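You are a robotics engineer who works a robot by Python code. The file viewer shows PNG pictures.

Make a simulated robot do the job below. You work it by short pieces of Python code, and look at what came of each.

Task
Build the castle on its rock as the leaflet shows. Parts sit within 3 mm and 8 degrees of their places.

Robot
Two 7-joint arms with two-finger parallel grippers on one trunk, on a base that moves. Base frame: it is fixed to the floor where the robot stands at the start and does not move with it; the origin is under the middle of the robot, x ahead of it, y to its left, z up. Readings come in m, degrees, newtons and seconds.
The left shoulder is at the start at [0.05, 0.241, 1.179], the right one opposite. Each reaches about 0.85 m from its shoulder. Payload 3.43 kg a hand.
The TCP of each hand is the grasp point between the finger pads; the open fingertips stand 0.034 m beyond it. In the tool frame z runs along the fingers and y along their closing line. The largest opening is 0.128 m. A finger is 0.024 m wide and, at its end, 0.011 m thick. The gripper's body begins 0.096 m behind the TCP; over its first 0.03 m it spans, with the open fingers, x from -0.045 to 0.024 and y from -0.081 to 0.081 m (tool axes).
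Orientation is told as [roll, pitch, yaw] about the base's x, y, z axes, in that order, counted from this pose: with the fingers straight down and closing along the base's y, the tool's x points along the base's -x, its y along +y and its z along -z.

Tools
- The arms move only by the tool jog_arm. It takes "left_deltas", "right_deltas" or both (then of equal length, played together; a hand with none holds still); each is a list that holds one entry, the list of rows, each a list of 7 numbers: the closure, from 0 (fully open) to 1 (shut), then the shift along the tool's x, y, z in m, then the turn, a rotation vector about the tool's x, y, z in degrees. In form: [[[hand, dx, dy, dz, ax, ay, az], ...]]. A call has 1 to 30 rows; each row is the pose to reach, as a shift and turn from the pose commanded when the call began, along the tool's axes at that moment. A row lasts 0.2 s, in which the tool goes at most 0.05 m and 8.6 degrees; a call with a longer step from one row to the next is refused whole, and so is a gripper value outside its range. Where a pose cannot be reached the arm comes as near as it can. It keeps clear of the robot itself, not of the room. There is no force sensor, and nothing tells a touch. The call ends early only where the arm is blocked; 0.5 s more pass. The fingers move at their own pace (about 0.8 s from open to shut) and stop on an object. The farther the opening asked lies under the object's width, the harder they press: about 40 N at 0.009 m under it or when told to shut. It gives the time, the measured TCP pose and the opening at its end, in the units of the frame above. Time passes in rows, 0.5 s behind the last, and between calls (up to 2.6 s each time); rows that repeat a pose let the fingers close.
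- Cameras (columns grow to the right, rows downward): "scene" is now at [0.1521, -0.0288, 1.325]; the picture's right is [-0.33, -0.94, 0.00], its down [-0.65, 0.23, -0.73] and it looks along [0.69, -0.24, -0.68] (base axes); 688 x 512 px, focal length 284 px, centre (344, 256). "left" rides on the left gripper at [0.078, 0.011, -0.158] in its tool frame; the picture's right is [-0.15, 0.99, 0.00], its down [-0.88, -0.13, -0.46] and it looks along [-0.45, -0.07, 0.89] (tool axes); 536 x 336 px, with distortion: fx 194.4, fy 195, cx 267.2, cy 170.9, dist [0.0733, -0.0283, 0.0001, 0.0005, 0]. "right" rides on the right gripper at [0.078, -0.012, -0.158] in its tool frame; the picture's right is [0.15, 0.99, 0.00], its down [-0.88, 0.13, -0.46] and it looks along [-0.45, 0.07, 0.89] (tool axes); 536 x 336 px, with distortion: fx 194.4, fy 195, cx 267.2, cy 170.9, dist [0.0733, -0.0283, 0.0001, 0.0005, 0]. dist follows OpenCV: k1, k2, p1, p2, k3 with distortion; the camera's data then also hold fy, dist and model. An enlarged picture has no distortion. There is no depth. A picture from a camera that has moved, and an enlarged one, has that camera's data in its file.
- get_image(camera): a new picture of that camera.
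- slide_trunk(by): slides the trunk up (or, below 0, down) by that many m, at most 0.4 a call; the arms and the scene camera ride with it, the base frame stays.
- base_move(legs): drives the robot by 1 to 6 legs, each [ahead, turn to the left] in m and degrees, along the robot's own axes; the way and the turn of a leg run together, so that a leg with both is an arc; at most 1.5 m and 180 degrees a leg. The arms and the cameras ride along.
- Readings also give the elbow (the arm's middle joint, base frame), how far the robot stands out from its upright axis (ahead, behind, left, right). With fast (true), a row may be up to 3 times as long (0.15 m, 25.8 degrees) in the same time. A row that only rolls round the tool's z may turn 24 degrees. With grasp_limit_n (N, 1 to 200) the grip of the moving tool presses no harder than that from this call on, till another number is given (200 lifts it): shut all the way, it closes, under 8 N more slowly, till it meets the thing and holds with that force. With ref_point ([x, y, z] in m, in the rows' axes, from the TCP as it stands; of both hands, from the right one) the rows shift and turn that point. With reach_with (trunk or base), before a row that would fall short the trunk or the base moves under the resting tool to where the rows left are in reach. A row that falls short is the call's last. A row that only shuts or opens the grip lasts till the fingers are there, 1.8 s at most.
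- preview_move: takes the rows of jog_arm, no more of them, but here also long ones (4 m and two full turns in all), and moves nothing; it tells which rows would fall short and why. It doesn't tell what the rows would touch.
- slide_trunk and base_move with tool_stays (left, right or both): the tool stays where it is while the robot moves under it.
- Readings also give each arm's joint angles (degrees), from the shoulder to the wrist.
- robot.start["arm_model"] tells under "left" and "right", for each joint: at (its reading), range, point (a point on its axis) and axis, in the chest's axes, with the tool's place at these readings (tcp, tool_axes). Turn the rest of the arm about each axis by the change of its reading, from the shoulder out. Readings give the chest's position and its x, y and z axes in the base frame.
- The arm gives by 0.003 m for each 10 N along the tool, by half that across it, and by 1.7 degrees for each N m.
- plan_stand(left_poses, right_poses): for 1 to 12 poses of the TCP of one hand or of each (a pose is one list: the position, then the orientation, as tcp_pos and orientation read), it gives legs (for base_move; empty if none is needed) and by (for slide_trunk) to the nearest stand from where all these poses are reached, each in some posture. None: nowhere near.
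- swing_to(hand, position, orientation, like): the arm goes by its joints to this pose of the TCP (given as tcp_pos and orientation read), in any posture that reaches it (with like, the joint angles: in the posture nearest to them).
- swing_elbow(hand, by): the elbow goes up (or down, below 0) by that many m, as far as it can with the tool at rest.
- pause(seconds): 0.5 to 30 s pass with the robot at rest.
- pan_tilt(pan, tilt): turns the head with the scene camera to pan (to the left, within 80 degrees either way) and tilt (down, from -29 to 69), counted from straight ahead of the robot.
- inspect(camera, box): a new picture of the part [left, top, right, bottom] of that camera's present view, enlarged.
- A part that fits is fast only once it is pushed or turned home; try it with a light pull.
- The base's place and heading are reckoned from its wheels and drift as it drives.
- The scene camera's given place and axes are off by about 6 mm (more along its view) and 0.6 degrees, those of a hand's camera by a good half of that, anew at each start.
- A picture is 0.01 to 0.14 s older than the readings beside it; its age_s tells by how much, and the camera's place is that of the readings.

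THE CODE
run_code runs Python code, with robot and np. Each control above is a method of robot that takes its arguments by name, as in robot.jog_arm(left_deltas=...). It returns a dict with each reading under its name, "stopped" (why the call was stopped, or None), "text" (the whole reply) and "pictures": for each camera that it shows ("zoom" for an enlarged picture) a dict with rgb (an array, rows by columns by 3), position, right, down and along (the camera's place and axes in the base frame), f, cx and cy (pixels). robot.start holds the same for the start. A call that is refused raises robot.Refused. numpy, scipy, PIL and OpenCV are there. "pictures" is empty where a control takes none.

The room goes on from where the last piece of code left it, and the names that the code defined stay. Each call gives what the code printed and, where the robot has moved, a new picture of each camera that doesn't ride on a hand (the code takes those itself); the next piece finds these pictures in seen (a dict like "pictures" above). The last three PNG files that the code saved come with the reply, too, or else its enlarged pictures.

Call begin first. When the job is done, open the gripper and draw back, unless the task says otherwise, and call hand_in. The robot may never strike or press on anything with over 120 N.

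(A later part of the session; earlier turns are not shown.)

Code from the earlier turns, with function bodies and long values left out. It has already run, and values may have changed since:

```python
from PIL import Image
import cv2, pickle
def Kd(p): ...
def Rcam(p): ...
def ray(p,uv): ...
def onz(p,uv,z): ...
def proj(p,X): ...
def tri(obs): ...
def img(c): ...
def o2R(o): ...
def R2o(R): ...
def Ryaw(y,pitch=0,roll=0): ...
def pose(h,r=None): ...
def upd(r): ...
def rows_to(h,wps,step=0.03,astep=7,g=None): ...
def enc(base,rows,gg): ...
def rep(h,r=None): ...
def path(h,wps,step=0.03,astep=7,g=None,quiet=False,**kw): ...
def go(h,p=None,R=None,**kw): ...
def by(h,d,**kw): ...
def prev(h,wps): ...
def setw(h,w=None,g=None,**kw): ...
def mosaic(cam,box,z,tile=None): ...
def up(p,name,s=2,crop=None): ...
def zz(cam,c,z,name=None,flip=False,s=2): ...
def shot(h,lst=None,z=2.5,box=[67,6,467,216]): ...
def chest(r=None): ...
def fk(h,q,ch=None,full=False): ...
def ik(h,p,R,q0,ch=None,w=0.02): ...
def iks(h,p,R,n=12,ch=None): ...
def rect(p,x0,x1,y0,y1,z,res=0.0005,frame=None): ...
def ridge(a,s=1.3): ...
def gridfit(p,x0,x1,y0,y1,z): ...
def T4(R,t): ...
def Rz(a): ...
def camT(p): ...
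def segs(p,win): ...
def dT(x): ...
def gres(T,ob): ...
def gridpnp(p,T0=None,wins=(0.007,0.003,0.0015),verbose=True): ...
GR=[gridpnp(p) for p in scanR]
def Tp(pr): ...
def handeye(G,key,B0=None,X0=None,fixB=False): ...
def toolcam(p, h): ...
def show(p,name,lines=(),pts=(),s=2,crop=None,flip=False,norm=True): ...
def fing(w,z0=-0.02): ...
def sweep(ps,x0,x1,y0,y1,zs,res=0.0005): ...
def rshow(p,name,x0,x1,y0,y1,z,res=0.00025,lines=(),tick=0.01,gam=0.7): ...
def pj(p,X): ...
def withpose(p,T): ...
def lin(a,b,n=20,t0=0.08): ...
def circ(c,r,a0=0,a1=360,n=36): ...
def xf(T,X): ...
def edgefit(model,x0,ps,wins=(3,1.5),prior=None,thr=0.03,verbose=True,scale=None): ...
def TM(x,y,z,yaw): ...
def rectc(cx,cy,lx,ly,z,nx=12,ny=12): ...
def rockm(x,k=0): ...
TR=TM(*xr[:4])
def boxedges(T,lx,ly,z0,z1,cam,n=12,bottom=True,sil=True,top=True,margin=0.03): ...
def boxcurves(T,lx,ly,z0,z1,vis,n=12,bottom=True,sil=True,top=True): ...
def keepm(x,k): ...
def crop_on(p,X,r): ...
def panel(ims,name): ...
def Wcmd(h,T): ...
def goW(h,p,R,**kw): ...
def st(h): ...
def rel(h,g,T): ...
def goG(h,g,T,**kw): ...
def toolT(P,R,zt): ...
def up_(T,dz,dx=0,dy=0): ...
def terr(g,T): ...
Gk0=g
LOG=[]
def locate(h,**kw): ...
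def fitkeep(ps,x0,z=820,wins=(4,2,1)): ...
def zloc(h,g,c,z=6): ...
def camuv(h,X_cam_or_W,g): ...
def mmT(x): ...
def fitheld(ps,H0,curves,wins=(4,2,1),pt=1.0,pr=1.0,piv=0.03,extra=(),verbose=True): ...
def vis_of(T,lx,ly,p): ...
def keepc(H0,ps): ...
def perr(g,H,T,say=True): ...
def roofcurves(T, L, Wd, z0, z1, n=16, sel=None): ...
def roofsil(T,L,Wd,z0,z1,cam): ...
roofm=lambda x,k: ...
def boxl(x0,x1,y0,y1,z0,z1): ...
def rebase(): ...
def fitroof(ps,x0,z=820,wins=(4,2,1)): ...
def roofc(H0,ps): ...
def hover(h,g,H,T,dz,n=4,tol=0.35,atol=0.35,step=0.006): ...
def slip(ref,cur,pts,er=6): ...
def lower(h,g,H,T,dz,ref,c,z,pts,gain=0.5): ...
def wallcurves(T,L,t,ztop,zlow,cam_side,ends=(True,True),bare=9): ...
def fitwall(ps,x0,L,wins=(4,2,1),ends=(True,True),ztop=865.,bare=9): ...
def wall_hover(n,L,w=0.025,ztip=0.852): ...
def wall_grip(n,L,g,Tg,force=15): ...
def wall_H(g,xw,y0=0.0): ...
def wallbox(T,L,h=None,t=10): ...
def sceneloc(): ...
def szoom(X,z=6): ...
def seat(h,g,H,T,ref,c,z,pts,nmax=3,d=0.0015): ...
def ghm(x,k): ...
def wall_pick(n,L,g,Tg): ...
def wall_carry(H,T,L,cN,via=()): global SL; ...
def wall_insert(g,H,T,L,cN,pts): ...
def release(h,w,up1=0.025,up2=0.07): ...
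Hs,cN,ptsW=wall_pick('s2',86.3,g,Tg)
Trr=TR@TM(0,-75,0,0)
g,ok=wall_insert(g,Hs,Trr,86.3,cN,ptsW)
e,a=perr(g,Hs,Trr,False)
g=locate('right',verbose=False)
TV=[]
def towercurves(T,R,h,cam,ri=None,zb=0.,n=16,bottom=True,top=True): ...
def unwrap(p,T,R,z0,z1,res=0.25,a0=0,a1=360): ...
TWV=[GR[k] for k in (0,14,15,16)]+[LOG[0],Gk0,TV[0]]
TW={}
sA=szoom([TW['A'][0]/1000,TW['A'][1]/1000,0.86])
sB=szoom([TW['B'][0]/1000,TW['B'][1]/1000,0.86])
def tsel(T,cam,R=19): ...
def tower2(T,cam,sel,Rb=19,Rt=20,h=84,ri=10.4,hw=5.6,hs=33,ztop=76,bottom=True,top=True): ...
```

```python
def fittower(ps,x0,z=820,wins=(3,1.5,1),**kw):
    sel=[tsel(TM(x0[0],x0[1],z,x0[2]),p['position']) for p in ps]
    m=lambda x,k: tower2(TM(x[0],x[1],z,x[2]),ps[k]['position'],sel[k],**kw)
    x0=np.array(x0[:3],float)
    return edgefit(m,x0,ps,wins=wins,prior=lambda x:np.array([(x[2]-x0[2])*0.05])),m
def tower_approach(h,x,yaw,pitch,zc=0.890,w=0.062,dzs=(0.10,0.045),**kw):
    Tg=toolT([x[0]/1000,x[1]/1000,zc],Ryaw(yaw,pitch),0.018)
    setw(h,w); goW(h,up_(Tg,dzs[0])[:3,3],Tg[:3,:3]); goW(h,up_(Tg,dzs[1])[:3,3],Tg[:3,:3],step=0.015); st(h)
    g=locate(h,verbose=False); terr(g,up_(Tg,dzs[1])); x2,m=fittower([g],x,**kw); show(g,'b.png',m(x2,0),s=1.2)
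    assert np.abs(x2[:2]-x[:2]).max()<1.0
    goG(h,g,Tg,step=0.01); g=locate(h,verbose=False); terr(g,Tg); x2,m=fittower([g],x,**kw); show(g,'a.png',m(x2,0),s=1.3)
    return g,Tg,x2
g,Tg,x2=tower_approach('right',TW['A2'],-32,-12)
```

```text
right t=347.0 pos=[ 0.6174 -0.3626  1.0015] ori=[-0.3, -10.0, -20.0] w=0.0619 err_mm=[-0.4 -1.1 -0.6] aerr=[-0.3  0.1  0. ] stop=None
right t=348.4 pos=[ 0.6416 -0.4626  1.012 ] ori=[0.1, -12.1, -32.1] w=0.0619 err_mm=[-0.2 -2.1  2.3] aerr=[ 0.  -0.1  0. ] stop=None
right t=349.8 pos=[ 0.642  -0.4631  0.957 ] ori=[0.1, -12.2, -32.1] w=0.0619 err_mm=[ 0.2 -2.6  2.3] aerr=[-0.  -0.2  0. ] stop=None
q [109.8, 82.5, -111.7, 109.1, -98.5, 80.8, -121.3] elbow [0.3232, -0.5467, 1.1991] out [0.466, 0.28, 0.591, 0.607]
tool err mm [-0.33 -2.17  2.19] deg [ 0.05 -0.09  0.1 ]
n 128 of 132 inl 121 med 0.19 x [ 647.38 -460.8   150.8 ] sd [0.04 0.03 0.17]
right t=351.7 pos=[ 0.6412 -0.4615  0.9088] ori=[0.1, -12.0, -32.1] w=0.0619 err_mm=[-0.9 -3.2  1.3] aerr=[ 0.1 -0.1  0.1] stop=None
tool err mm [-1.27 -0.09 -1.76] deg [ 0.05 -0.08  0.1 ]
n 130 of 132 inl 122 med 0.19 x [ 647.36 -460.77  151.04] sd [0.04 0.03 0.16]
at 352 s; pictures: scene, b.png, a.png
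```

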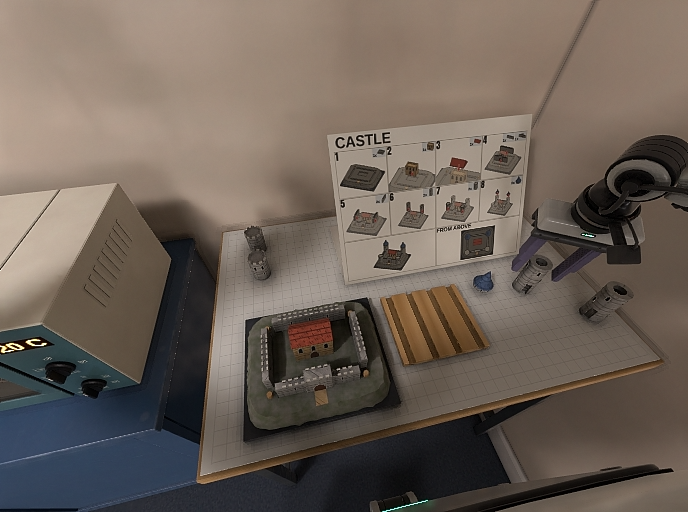

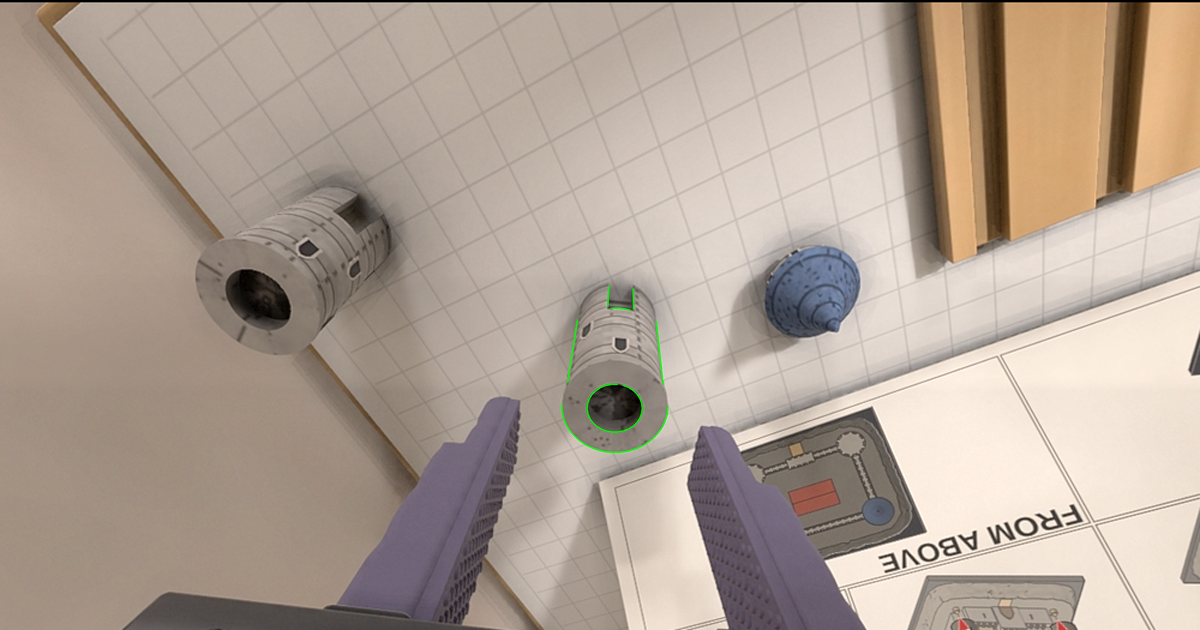

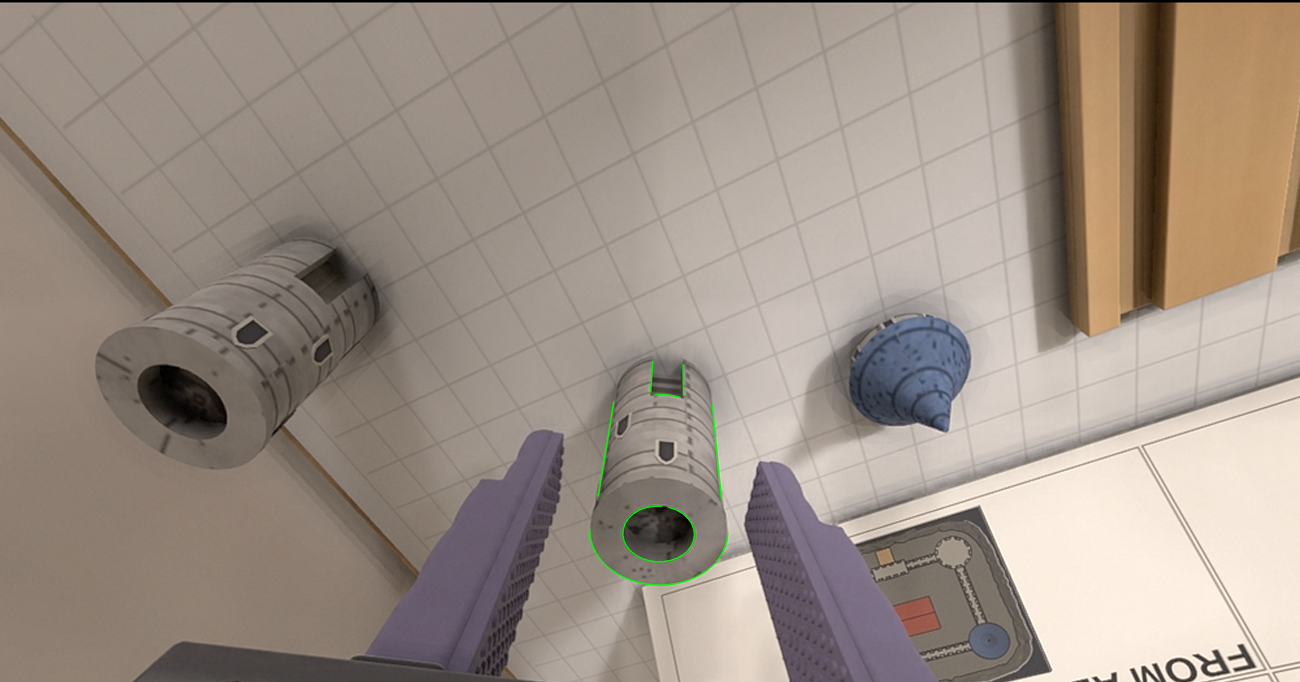

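```python
def towerc(H0,ps,**kw):
    sel=[tsel(H0,p['position']) for p in ps]
    return lambda T,k,e: tower2(T,ps[k]['position'],sel[k],**kw)
def tower_grip(h,x2,zmid=0.87,force=20,zoom=4.5,**kw):
    setw(h,g=1.0,grasp_limit_n=force)
    g=locate(h,verbose=False)
    c=camuv(h,[x2[0]/1000,x2[1]/1000,zmid],g)
    pz=zloc(h,g,c,zoom); x3,m=fittower([pz],x2,wins=(6,3,1.5),**kw)
    H=np.linalg.inv(g['tool'])@TM(x3[0],x3[1],820,x3[2]); print('H',H[:3,3]*1000,R2o(H[:3,:3].T))
    p0=toolcam(pz,h); H0,x,m=fitheld([p0],H,towerc(H,[p0],**kw),pt=0.3,pr=0.5,piv=0.05)
    by(h,(0,0,0.03),step=0.008)
    p1=toolcam(zz(h,c,zoom),h); H1,x,m=fitheld([p1],H,towerc(H,[p1],**kw),pt=0.3,pr=0.5,piv=0.05)
    pts=towerc(H,[p1],**kw)(H,0,[]); slip(p0,p1,pts)
    show(p1,'a.png',m(x,0),s=2.5)
    return H,H0,H1,c,pts,p1
H,H0,H1,cT,ptsT,p1=tower_grip('right',x2)
```

```text
right t=354.0 pos=[ 0.6413 -0.4612  0.9093] ori=[0.2, -12.1, -32.1] w=0.0391 err_mm=[-0.8 -2.9  1.8] aerr=[ 0.2 -0.3  0.1] stop=None
n 125 of 132 inl 96 med 0.28 x [ 647.14 -461.32  150.03] sd [0.02 0.02 0.1 ]
H [13.2602 -0.0329 85.0931] [  0.1145 -12.0638 178.0532]
n 129 of 132 inl 111 med 0.23 x [ 0.05 -0.09  0.07 -0.32  0.06  0.78] sd [0.07 0.03 0.09 0.05 0.07 0.16]
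right t=355.7 pos=[ 0.6414 -0.4595  0.9393] ori=[0.2, -12.0, -32.1] w=0.0391 err_mm=[-0.7 -1.2  1.8] aerr=[ 0.2 -0.2  0.1] stop=None
n 124 of 132 inl 103 med 0.22 x [ 0.02 -0.08  0.04 -0.3   0.05  0.68] sd [0.07 0.02 0.09 0.05 0.07 0.15]
slip: cc 0.98 mean [0. 0.] max 0.02 mm
at 356 s; pictures: scene, a.png
```

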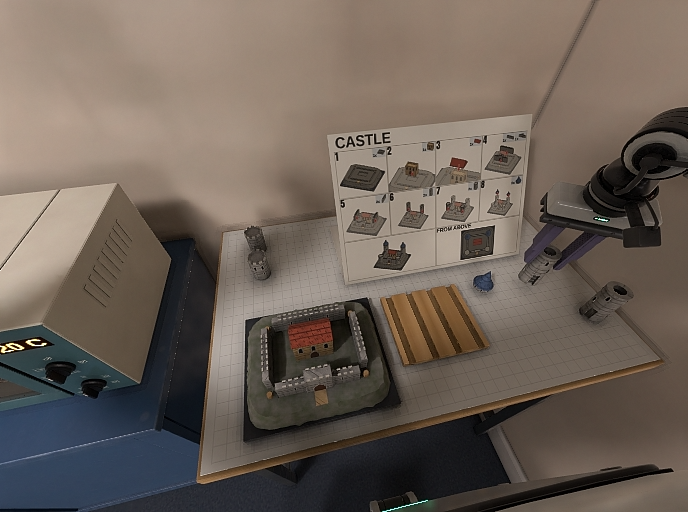

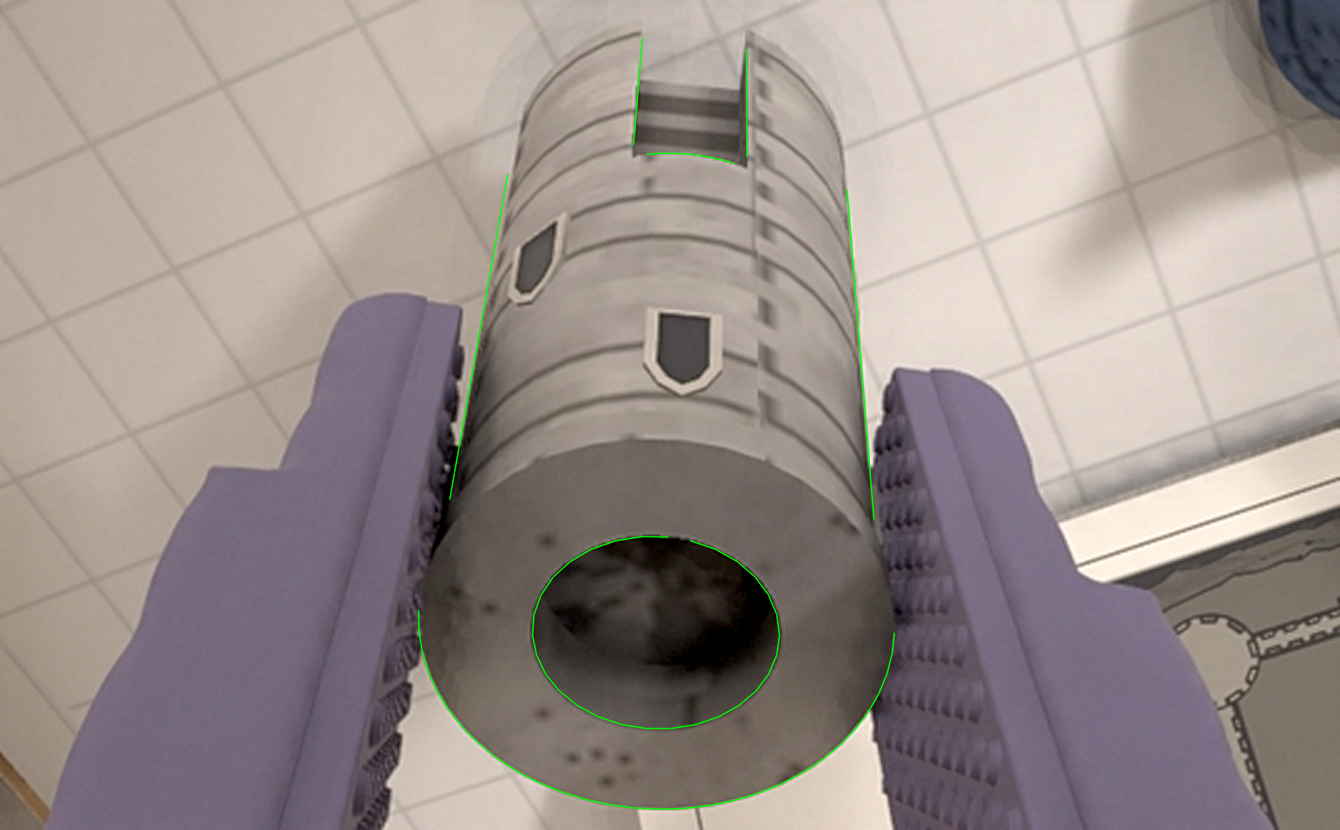

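```python
HT=H1
WT={'back':(TR@TM(55,0,0,-90),126.3),'gate':(TR@TM(-55,0,0,-90),126.3),'left':(TR@TM(0,75,0,0),86.3),'right':(TR@TM(0,-75,0,0),86.3)}
def wallends(ps,names=WT):
    out={}
    for n in names:
        T,L=WT[n]
        m=lambda x,k: wallcurves(T@TM(x[0],x[1],0,x[2]),L,9.8,31+x[3],0,0,bare=8)
        print(n,end=' '); out[n]=edgefit(m,[0,0,0,0],ps,wins=(2,1),prior=lambda x:np.array([x[3]*2]))
    return out
gw=[p for p in LOG if p['cam']=='right' and p['tool'][2,3]>0.99 and abs(p['tool'][1,3])<0.1][-1]
we=wallends([gw])
TA=TR@TM(55,75,0,180); Tt=TA@np.linalg.inv(HT); print(Tt[:3,3],R2o(Tt[:3,:3]))
by('right',(0,0,0.10),step=0.025)
path('right',[Wcmd('right',up_(Tt,0.10,0,-0.3)),Wcmd('right',up_(Tt,0.10))]); goW('right',up_(Tt,0.06)[:3,3],Tt[:3,:3],step=0.015); st('right')
g=locate('right'); perr(g,HT,TA)
p2=toolcam(zz('right',cT,4.5),'right'); H2,x,m=fitheld([p2],H,towerc(H,[p2]),pt=0.3,pr=0.5,piv=0.05)
SL=sceneloc(); ps=szoom(xf(g['tool']@HT,[0,0,0.0]),6)
show(ps,'b.png',towerc(g['tool']@HT,[ps])(g['tool']@HT,0,[]),s=2)
we2=wallends([gw,g,SL])
show(g,'a.png',sum([wallcurves(WT[n][0]@TM(x[0],x[1],0,x[2]),WT[n][1],9.8,31,0,0) for n,x in we2.items()],[]),s=1.6)
```

```text
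back n 48 of 48 inl 43 med 0.17 x [-0.47  0.16  0.46 -1.17] sd [0.14 0.16 0.06 0.3 ]
gate n 48 of 48 inl 38 med 0.17 x [-0.48  0.18  0.02 -1.26] sd [0.09 0.05 0.04 0.23]
left n 31 of 48 inl 29 med 0.07 x [-0.38  0.66  0.06  0.04] sd [0.09 0.11 0.07 0.16]
right n 40 of 48 inl 38 med 0.13 x [-1.14  0.19  1.01  0.01] sd [0.07 0.05 0.07 0.14]
[0.6246 0.0703 0.946 ] [ -0.1923 -12.0233  -1.566 ]
right t=357.0 pos=[ 0.642  -0.4582  1.0375] ori=[0.2, -12.1, -32.1] w=0.0391 err_mm=[-0.1  0.1 -0. ] aerr=[ 0.2 -0.3  0.1] stop=None
right t=361.1 pos=[0.6224 0.0673 1.0499] ori=[-0.3, -12.0, -1.6] w=0.0391 err_mm=[-0.8 -1.5  1.8] aerr=[-0.1  0.   0. ] stop=None
right t=362.0 pos=[0.6222 0.0685 1.009 ] ori=[-0.3, -12.0, -1.6] w=0.0391 err_mm=[-1.  -0.3  0.9] aerr=[-0.1  0.   0. ] stop=None
q [109.0, -0.1, -99.3, 94.7, -83.6, 80.7, -85.3] elbow [0.5577, -0.2245, 1.2874] out [0.428, 0.28, 0.591, 0.292]
n=185 inl=177 rms=0.081 shift=[ 0.4  0.1 -0.1] rot=[ 0.01 -0.    0.04] sd=[0.09 0.08 0.04]
tool W [ 624.2113   70.2141 1007.2023] [ -0.2848 -11.9996  -1.4569]
part err mm [ 0.4   0.18 61.22] deg [ 0.09 -0.03  0.09]
n 130 of 132 inl 111 med 0.29 x [ 0.03 -0.09  0.06 -0.33 -0.02  1.04] sd [0.08 0.03 0.1  0.06 0.07 0.19]
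n=627 inl=616 rms=0.049 shift=[0.  0.1 0. ] rot=[ 0.01  0.01 -0.02] sd=[0.03 0.04 0.02]
back n 127 of 144 inl 105 med 0.2 x [ 0.14 -0.39  0.41  0.03] sd [0.05 0.06 0.04 0.09]
gate n 108 of 144 inl 91 med 0.23 x [0.33 0.39 0.28 0.12] sd [0.05 0.03 0.03 0.12]
left n 127 of 144 inl 95 med 0.19 x [-0.27  0.78  0.1  -0.06] sd [0.04 0.04 0.05 0.09]
right n 132 of 144 inl 124 med 0.19 x [-1.07  0.92 -0.14  0.38] sd [0.05 0.04 0.04 0.1 ]
at 363 s; pictures: scene, b.png, a.png
```

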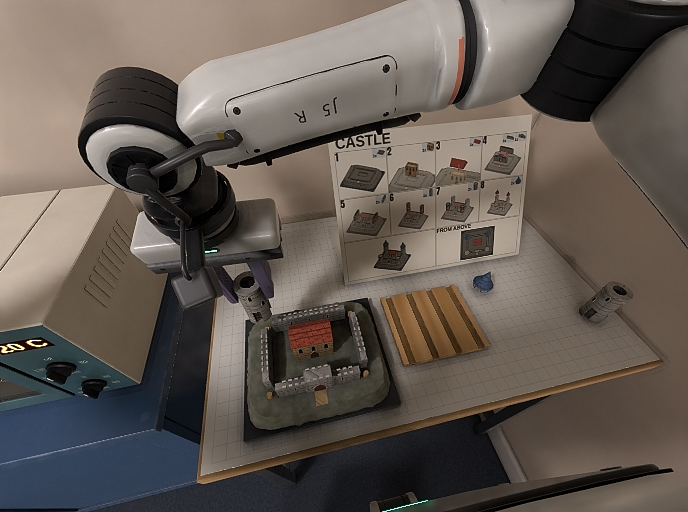

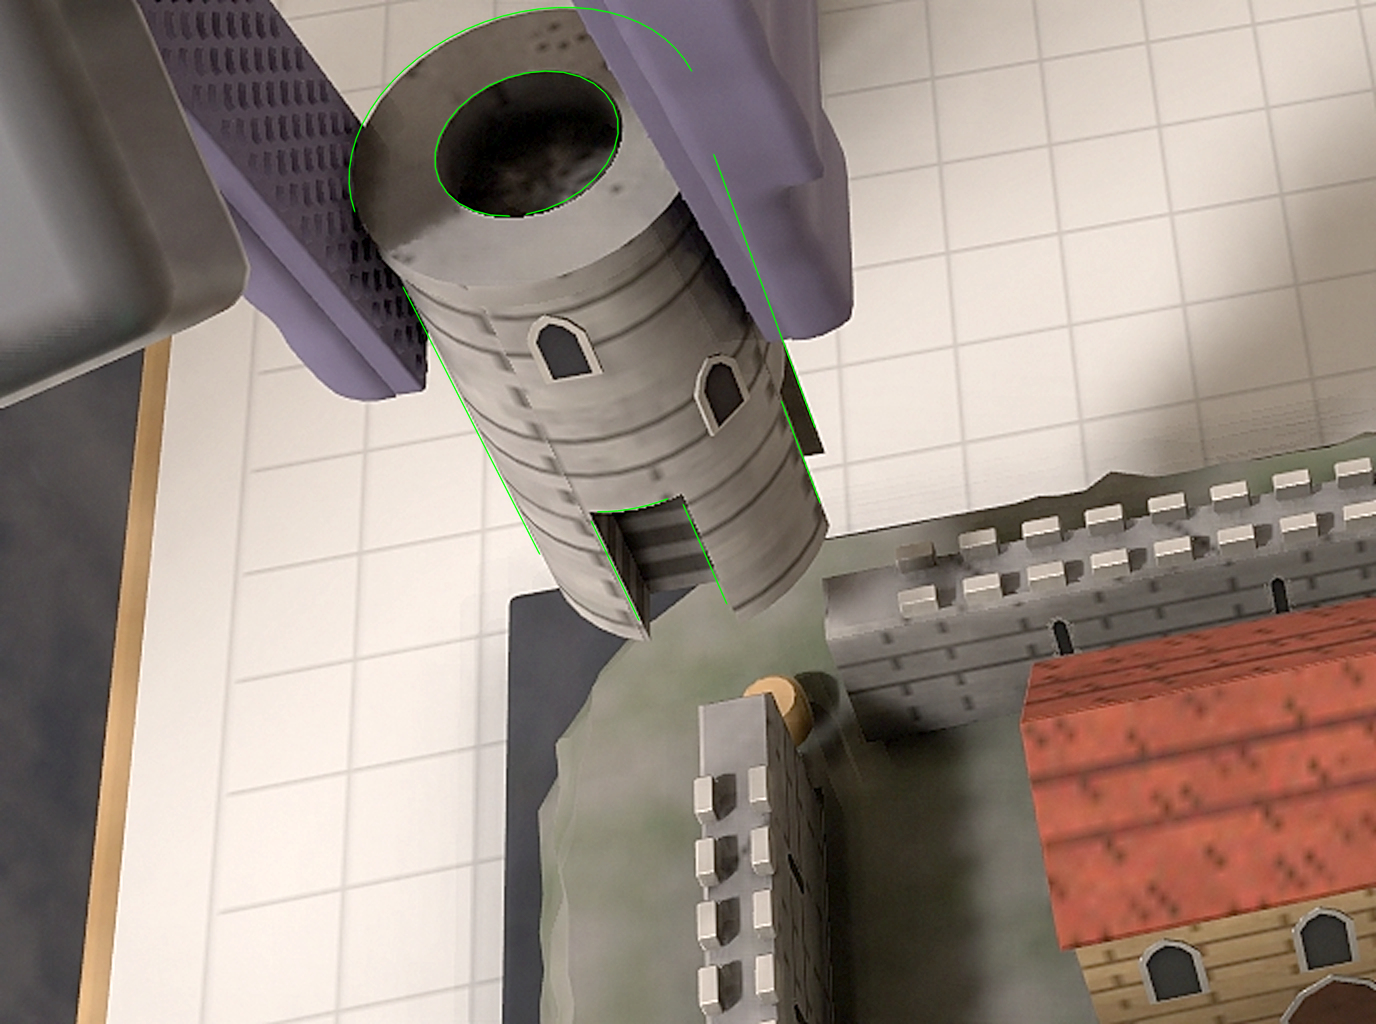

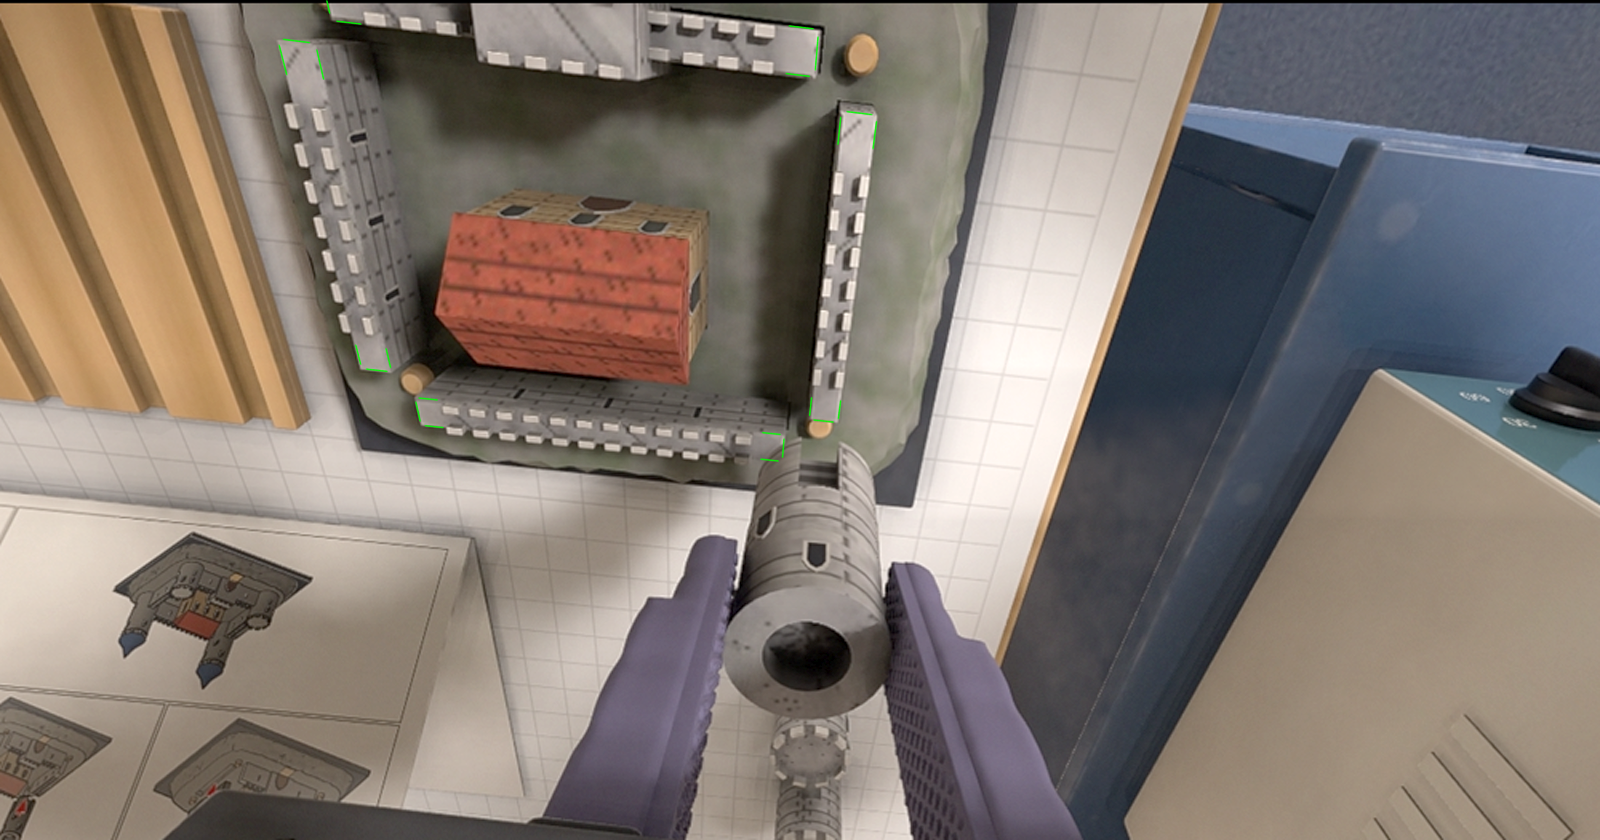

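```python
HT=H1@mmT([0,0,0,0,0,0.1])
TAe=TR@TM(55-0.45,75+0.6,0,180)
goG('right',g,up_(TAe,0.042)@np.linalg.inv(HT),step=0.008,quiet=True); g=locate('right',verbose=False); perr(g,HT,TAe)
g=hover('right',g,HT,TAe,0.0332,n=6,tol=0.35,atol=0.5)
cB=camuv('right',xf(g['tool']@HT,[0,0,0.012]),g)
pz=zloc('right',g,cB,6); show(pz,'a.png',s=2.5)
ps=szoom(xf(g['tool']@HT,[0,0,0.0]),6); show(ps,'b.png',s=3,crop=(170,100,520,400))
```

```text
part err mm [-0.1   0.97 41.64] deg [ 0.1  -0.01  0.18]
part err mm [-0.38  0.56 32.99] deg [ 0.11 -0.03 -0.35]
part err mm [-0.5   0.58 33.1 ] deg [ 0.11 -0.02 -0.35]
part err mm [-0.62  0.17 32.74] deg [-0.39  0.05  0.14]
part err mm [-0.82 -0.91 33.38] deg [-0.38  0.06  0.16]
part err mm [ 0.23 -0.64 33.02] deg [ 0.12 -0.05  0.16]
part err mm [ 0.17 -0.56 33.03] deg [ 0.11 -0.05  0.15]
at 370 s; pictures: scene, a.png, b.png
```

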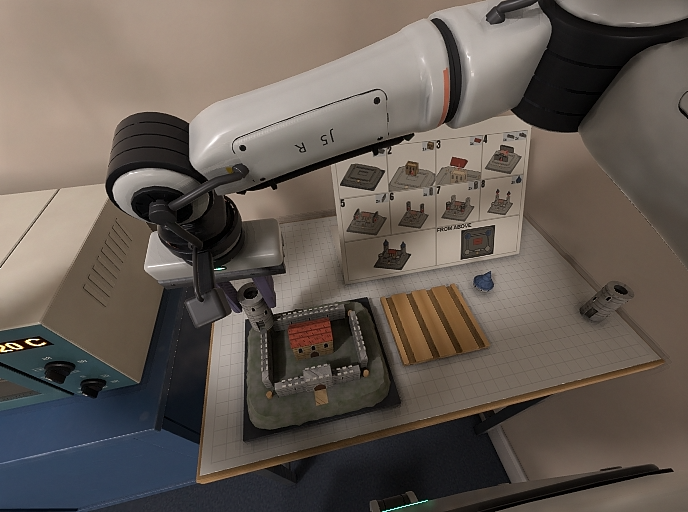

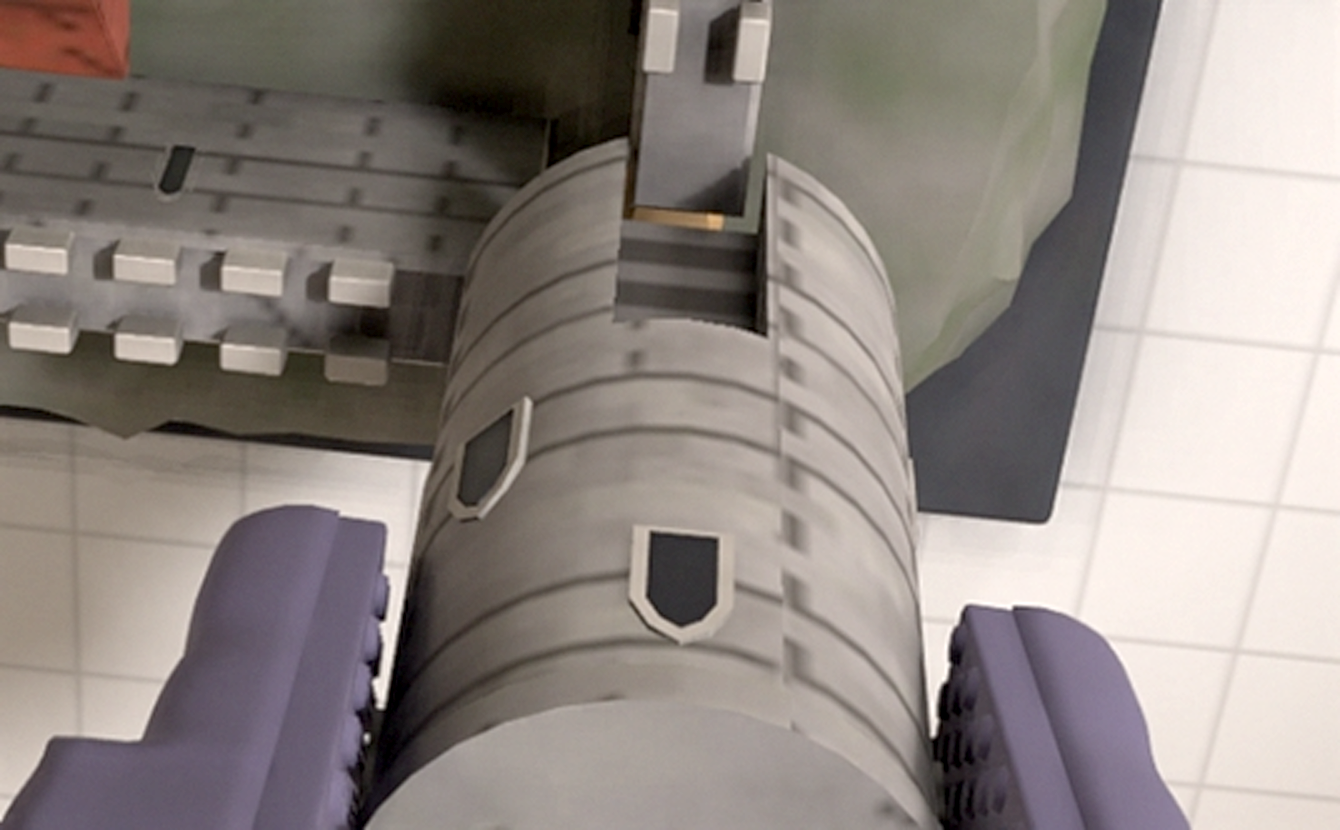

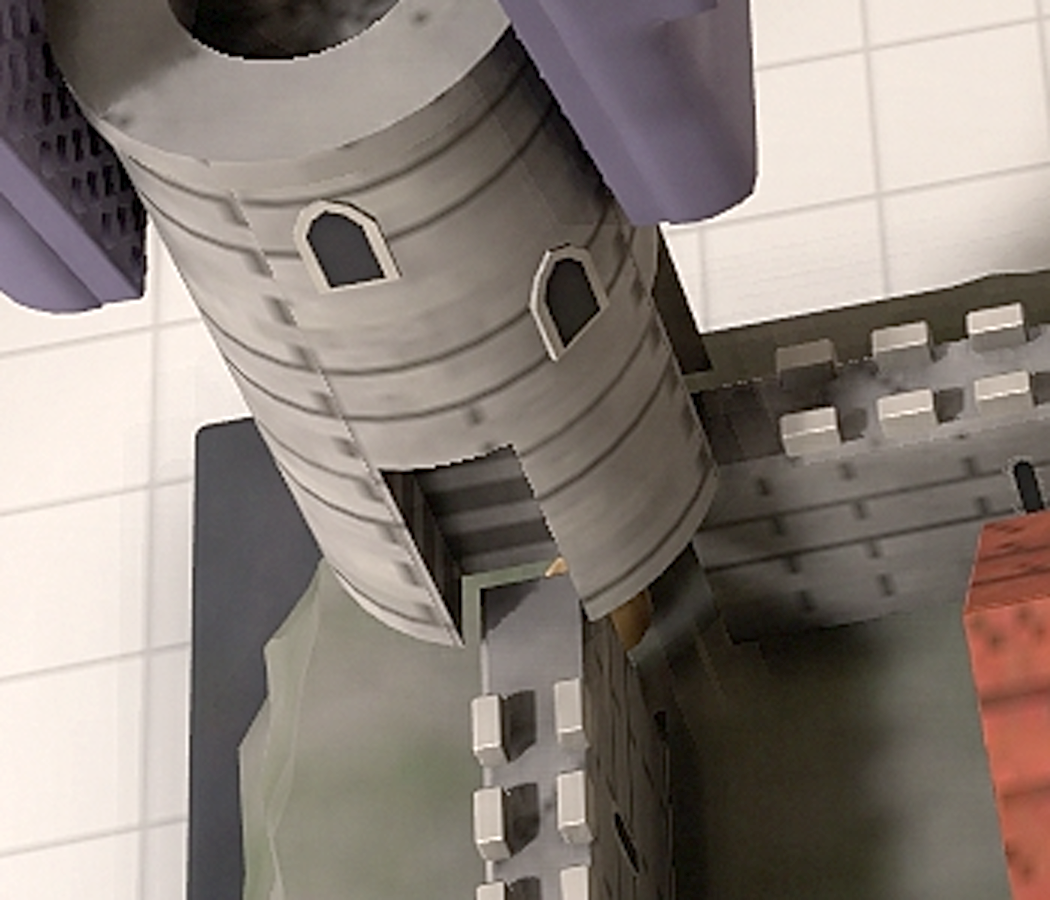

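```python
def tower_down(h,g,H,Te,Tc,c,zoom,pts,steps=((0.029,0),(0.024,0),(0.016,1),(0.010,1),(0.005,1),(0.001,1))):
    ref=toolcam(zz(h,c,zoom),h)
    for dz,cen in steps:
        T=Tc if cen else Te
        g,s=lower(h,g,H,T,dz,ref,c,zoom,pts,gain=0.5)
        e,a=perr(g,H,T,False)
        if s>1.0 or e[2]>dz*1000+1.6: print('HELD UP'); return g,False,ref
    return g,True,ref
g,ok,ref=tower_down('right',g,HT,TAe,TA,cT,4.5,ptsT)
pz=zloc('right',g,cB,6); show(pz,'a.png',s=2)
ps=szoom(xf(g['tool']@HT,[0,0,0.02]),6); show(ps,'b.png',s=2.5,crop=(170,100,520,400))
```

```text
part err mm [ 0.22  0.31 28.32] deg [ 0.11 -0.06  0.16]
slip: cc 0.94 mean [-0.01 -0.  ] max 0.04 mm
part err mm [-0.06  0.29 24.9 ] deg [ 0.12 -0.05  0.16]
slip: cc 0.93 mean [-0.01 -0.  ] max 0.06 mm
part err mm [ 0.02 -0.94 15.06] deg [ 0.12 -0.06  0.17]
slip: cc 0.90 mean [-0.    0.01] max 0.06 mm
part err mm [ 0.77 -0.31  9.67] deg [ 0.11 -0.07  0.16]
slip: cc 0.87 mean [0.01 0.  ] max 0.03 mm
part err mm [ 0.28 -0.34  5.46] deg [ 0.11 -0.07  0.16]
slip: cc 0.85 mean [0.01 0.02] max 0.09 mm
part err mm [ 0.22 -0.34  1.17] deg [ 0.11 -0.06  0.16]
slip: cc 0.81 mean [0.   0.01] max 0.06 mm
at 379 s; pictures: scene, a.png, b.png
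```

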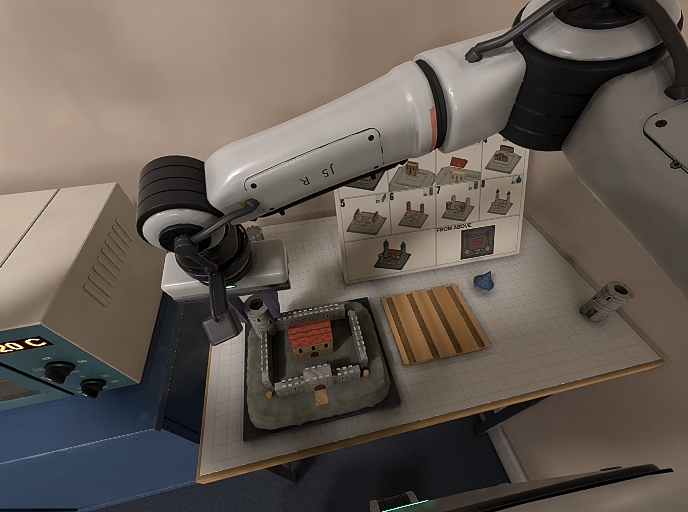

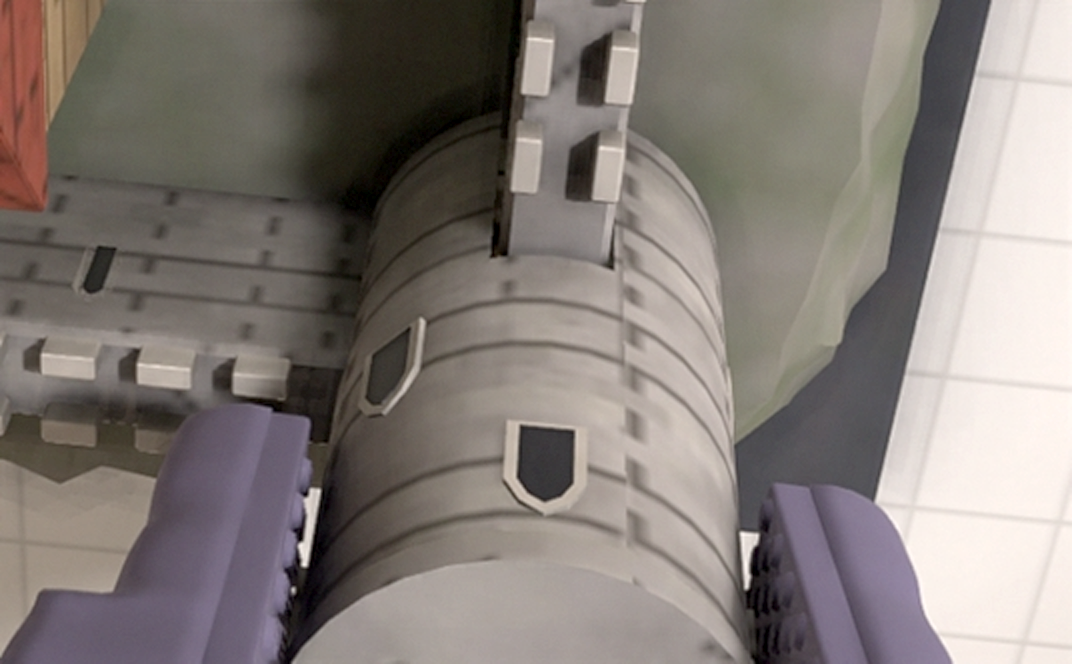

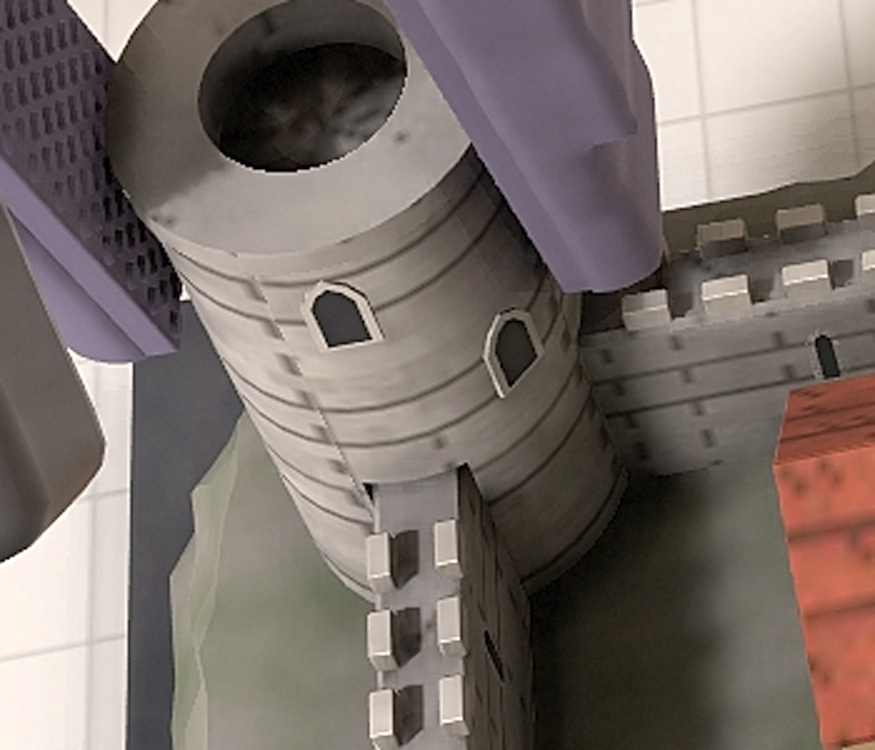

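```python
g=seat('right',g,HT,TA,ref,cT,4.5,ptsT)
e,a=perr(g,HT,TA,False); assert e[2]<0.5
release('right',0.056,0.035,0.06)
g=locate('right',verbose=False); xa,m=fittower([g],[*(TA[:2,3]*1000),181],z=860); show(g,'c.png',m(xa,0),s=1.0); print(TA[:2,3]*1000)
goW('right',(0.60,-0.35,1.05),Ryaw(-50,-12))
g,Tg,x2=tower_approach('right',TW['B2'],-75,-12)
```

```text
part err mm [ 0.14 -0.25 -0.03] deg [ 0.13 -0.04  0.15]
slip: cc 0.81 mean [-0.  0.] max 0.06 mm
part err mm [ 0.12 -0.3  -0.04] deg [0.07 0.03 0.15]
slip: cc 0.81 mean [-0.    0.01] max 0.06 mm
right t=381.8 pos=[0.6234 0.0694 0.9472] ori=[-0.4, -11.9, -1.6] w=0.0563 err_mm=[ 0.1 -0.2 -0. ] aerr=[-0.3  0.2  0.2] stop=None
right t=384.5 pos=[0.6242 0.0668 1.0413] ori=[-0.4, -11.9, -1.6] w=0.0563 err_mm=[ 0.9 -2.8 -0.9] aerr=[-0.3  0.2  0.2] stop=None
n 120 of 132 inl 108 med 0.2 x [629.24  70.38 177.13] sd [0.04 0.03 0.28]
[629.3353  70.1664]
right t=388.6 pos=[ 0.5967 -0.353   1.0515] ori=[0.0, -12.0, -50.0] w=0.0563 err_mm=[-1.2 -1.5 -0.6] aerr=[0.  0.  0.1] stop=None
right t=389.4 pos=[ 0.5966 -0.353   1.0514] ori=[0.0, -12.0, -50.0] w=0.0625 err_mm=[-1.3 -1.5 -0.7] aerr=[0.  0.  0.1] stop=None
right t=391.5 pos=[ 0.5592 -0.5536  1.0086] ori=[0.0, -11.9, -74.9] w=0.0625 err_mm=[ 1.1 -0.2 -1.1] aerr=[0.1 0.  0.2] stop=None
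right t=392.8 pos=[ 0.5597 -0.5525  0.9543] ori=[0.0, -12.1, -74.8] w=0.0625 err_mm=[ 1.6  0.9 -0.4] aerr=[-0.1 -0.   0.3] stop=None
q [109.4, 96.5, -107.9, 109.5, -103.6, 91.5, -92.8] elbow [0.2484, -0.5534, 1.1747] out [0.41, 0.28, 0.591, 0.606]
tool err mm [ 0.17 -0.57 -1.02] deg [-0.06 -0.01  0.27]
n 107 of 132 inl 98 med 0.14 x [ 561.67 -555.51   16.61] sd [0.04 0.03 0.19]
right t=394.6 pos=[ 0.5585 -0.5549  0.911 ] ori=[-0.1, -12.1, -75.3] w=0.0625 err_mm=[ 0.6 -2.1  0.3] aerr=[-0.2  0.1  0. ] stop=None
tool err mm [-0.16 -0.53  1.85] deg [-0.09  0.   -0.22]
n 113 of 132 inl 106 med 0.18 x [ 561.69 -555.53   16.81] sd [0.03 0.03 0.18]
at 395 s; pictures: scene, c.png, b.png, a.png
```

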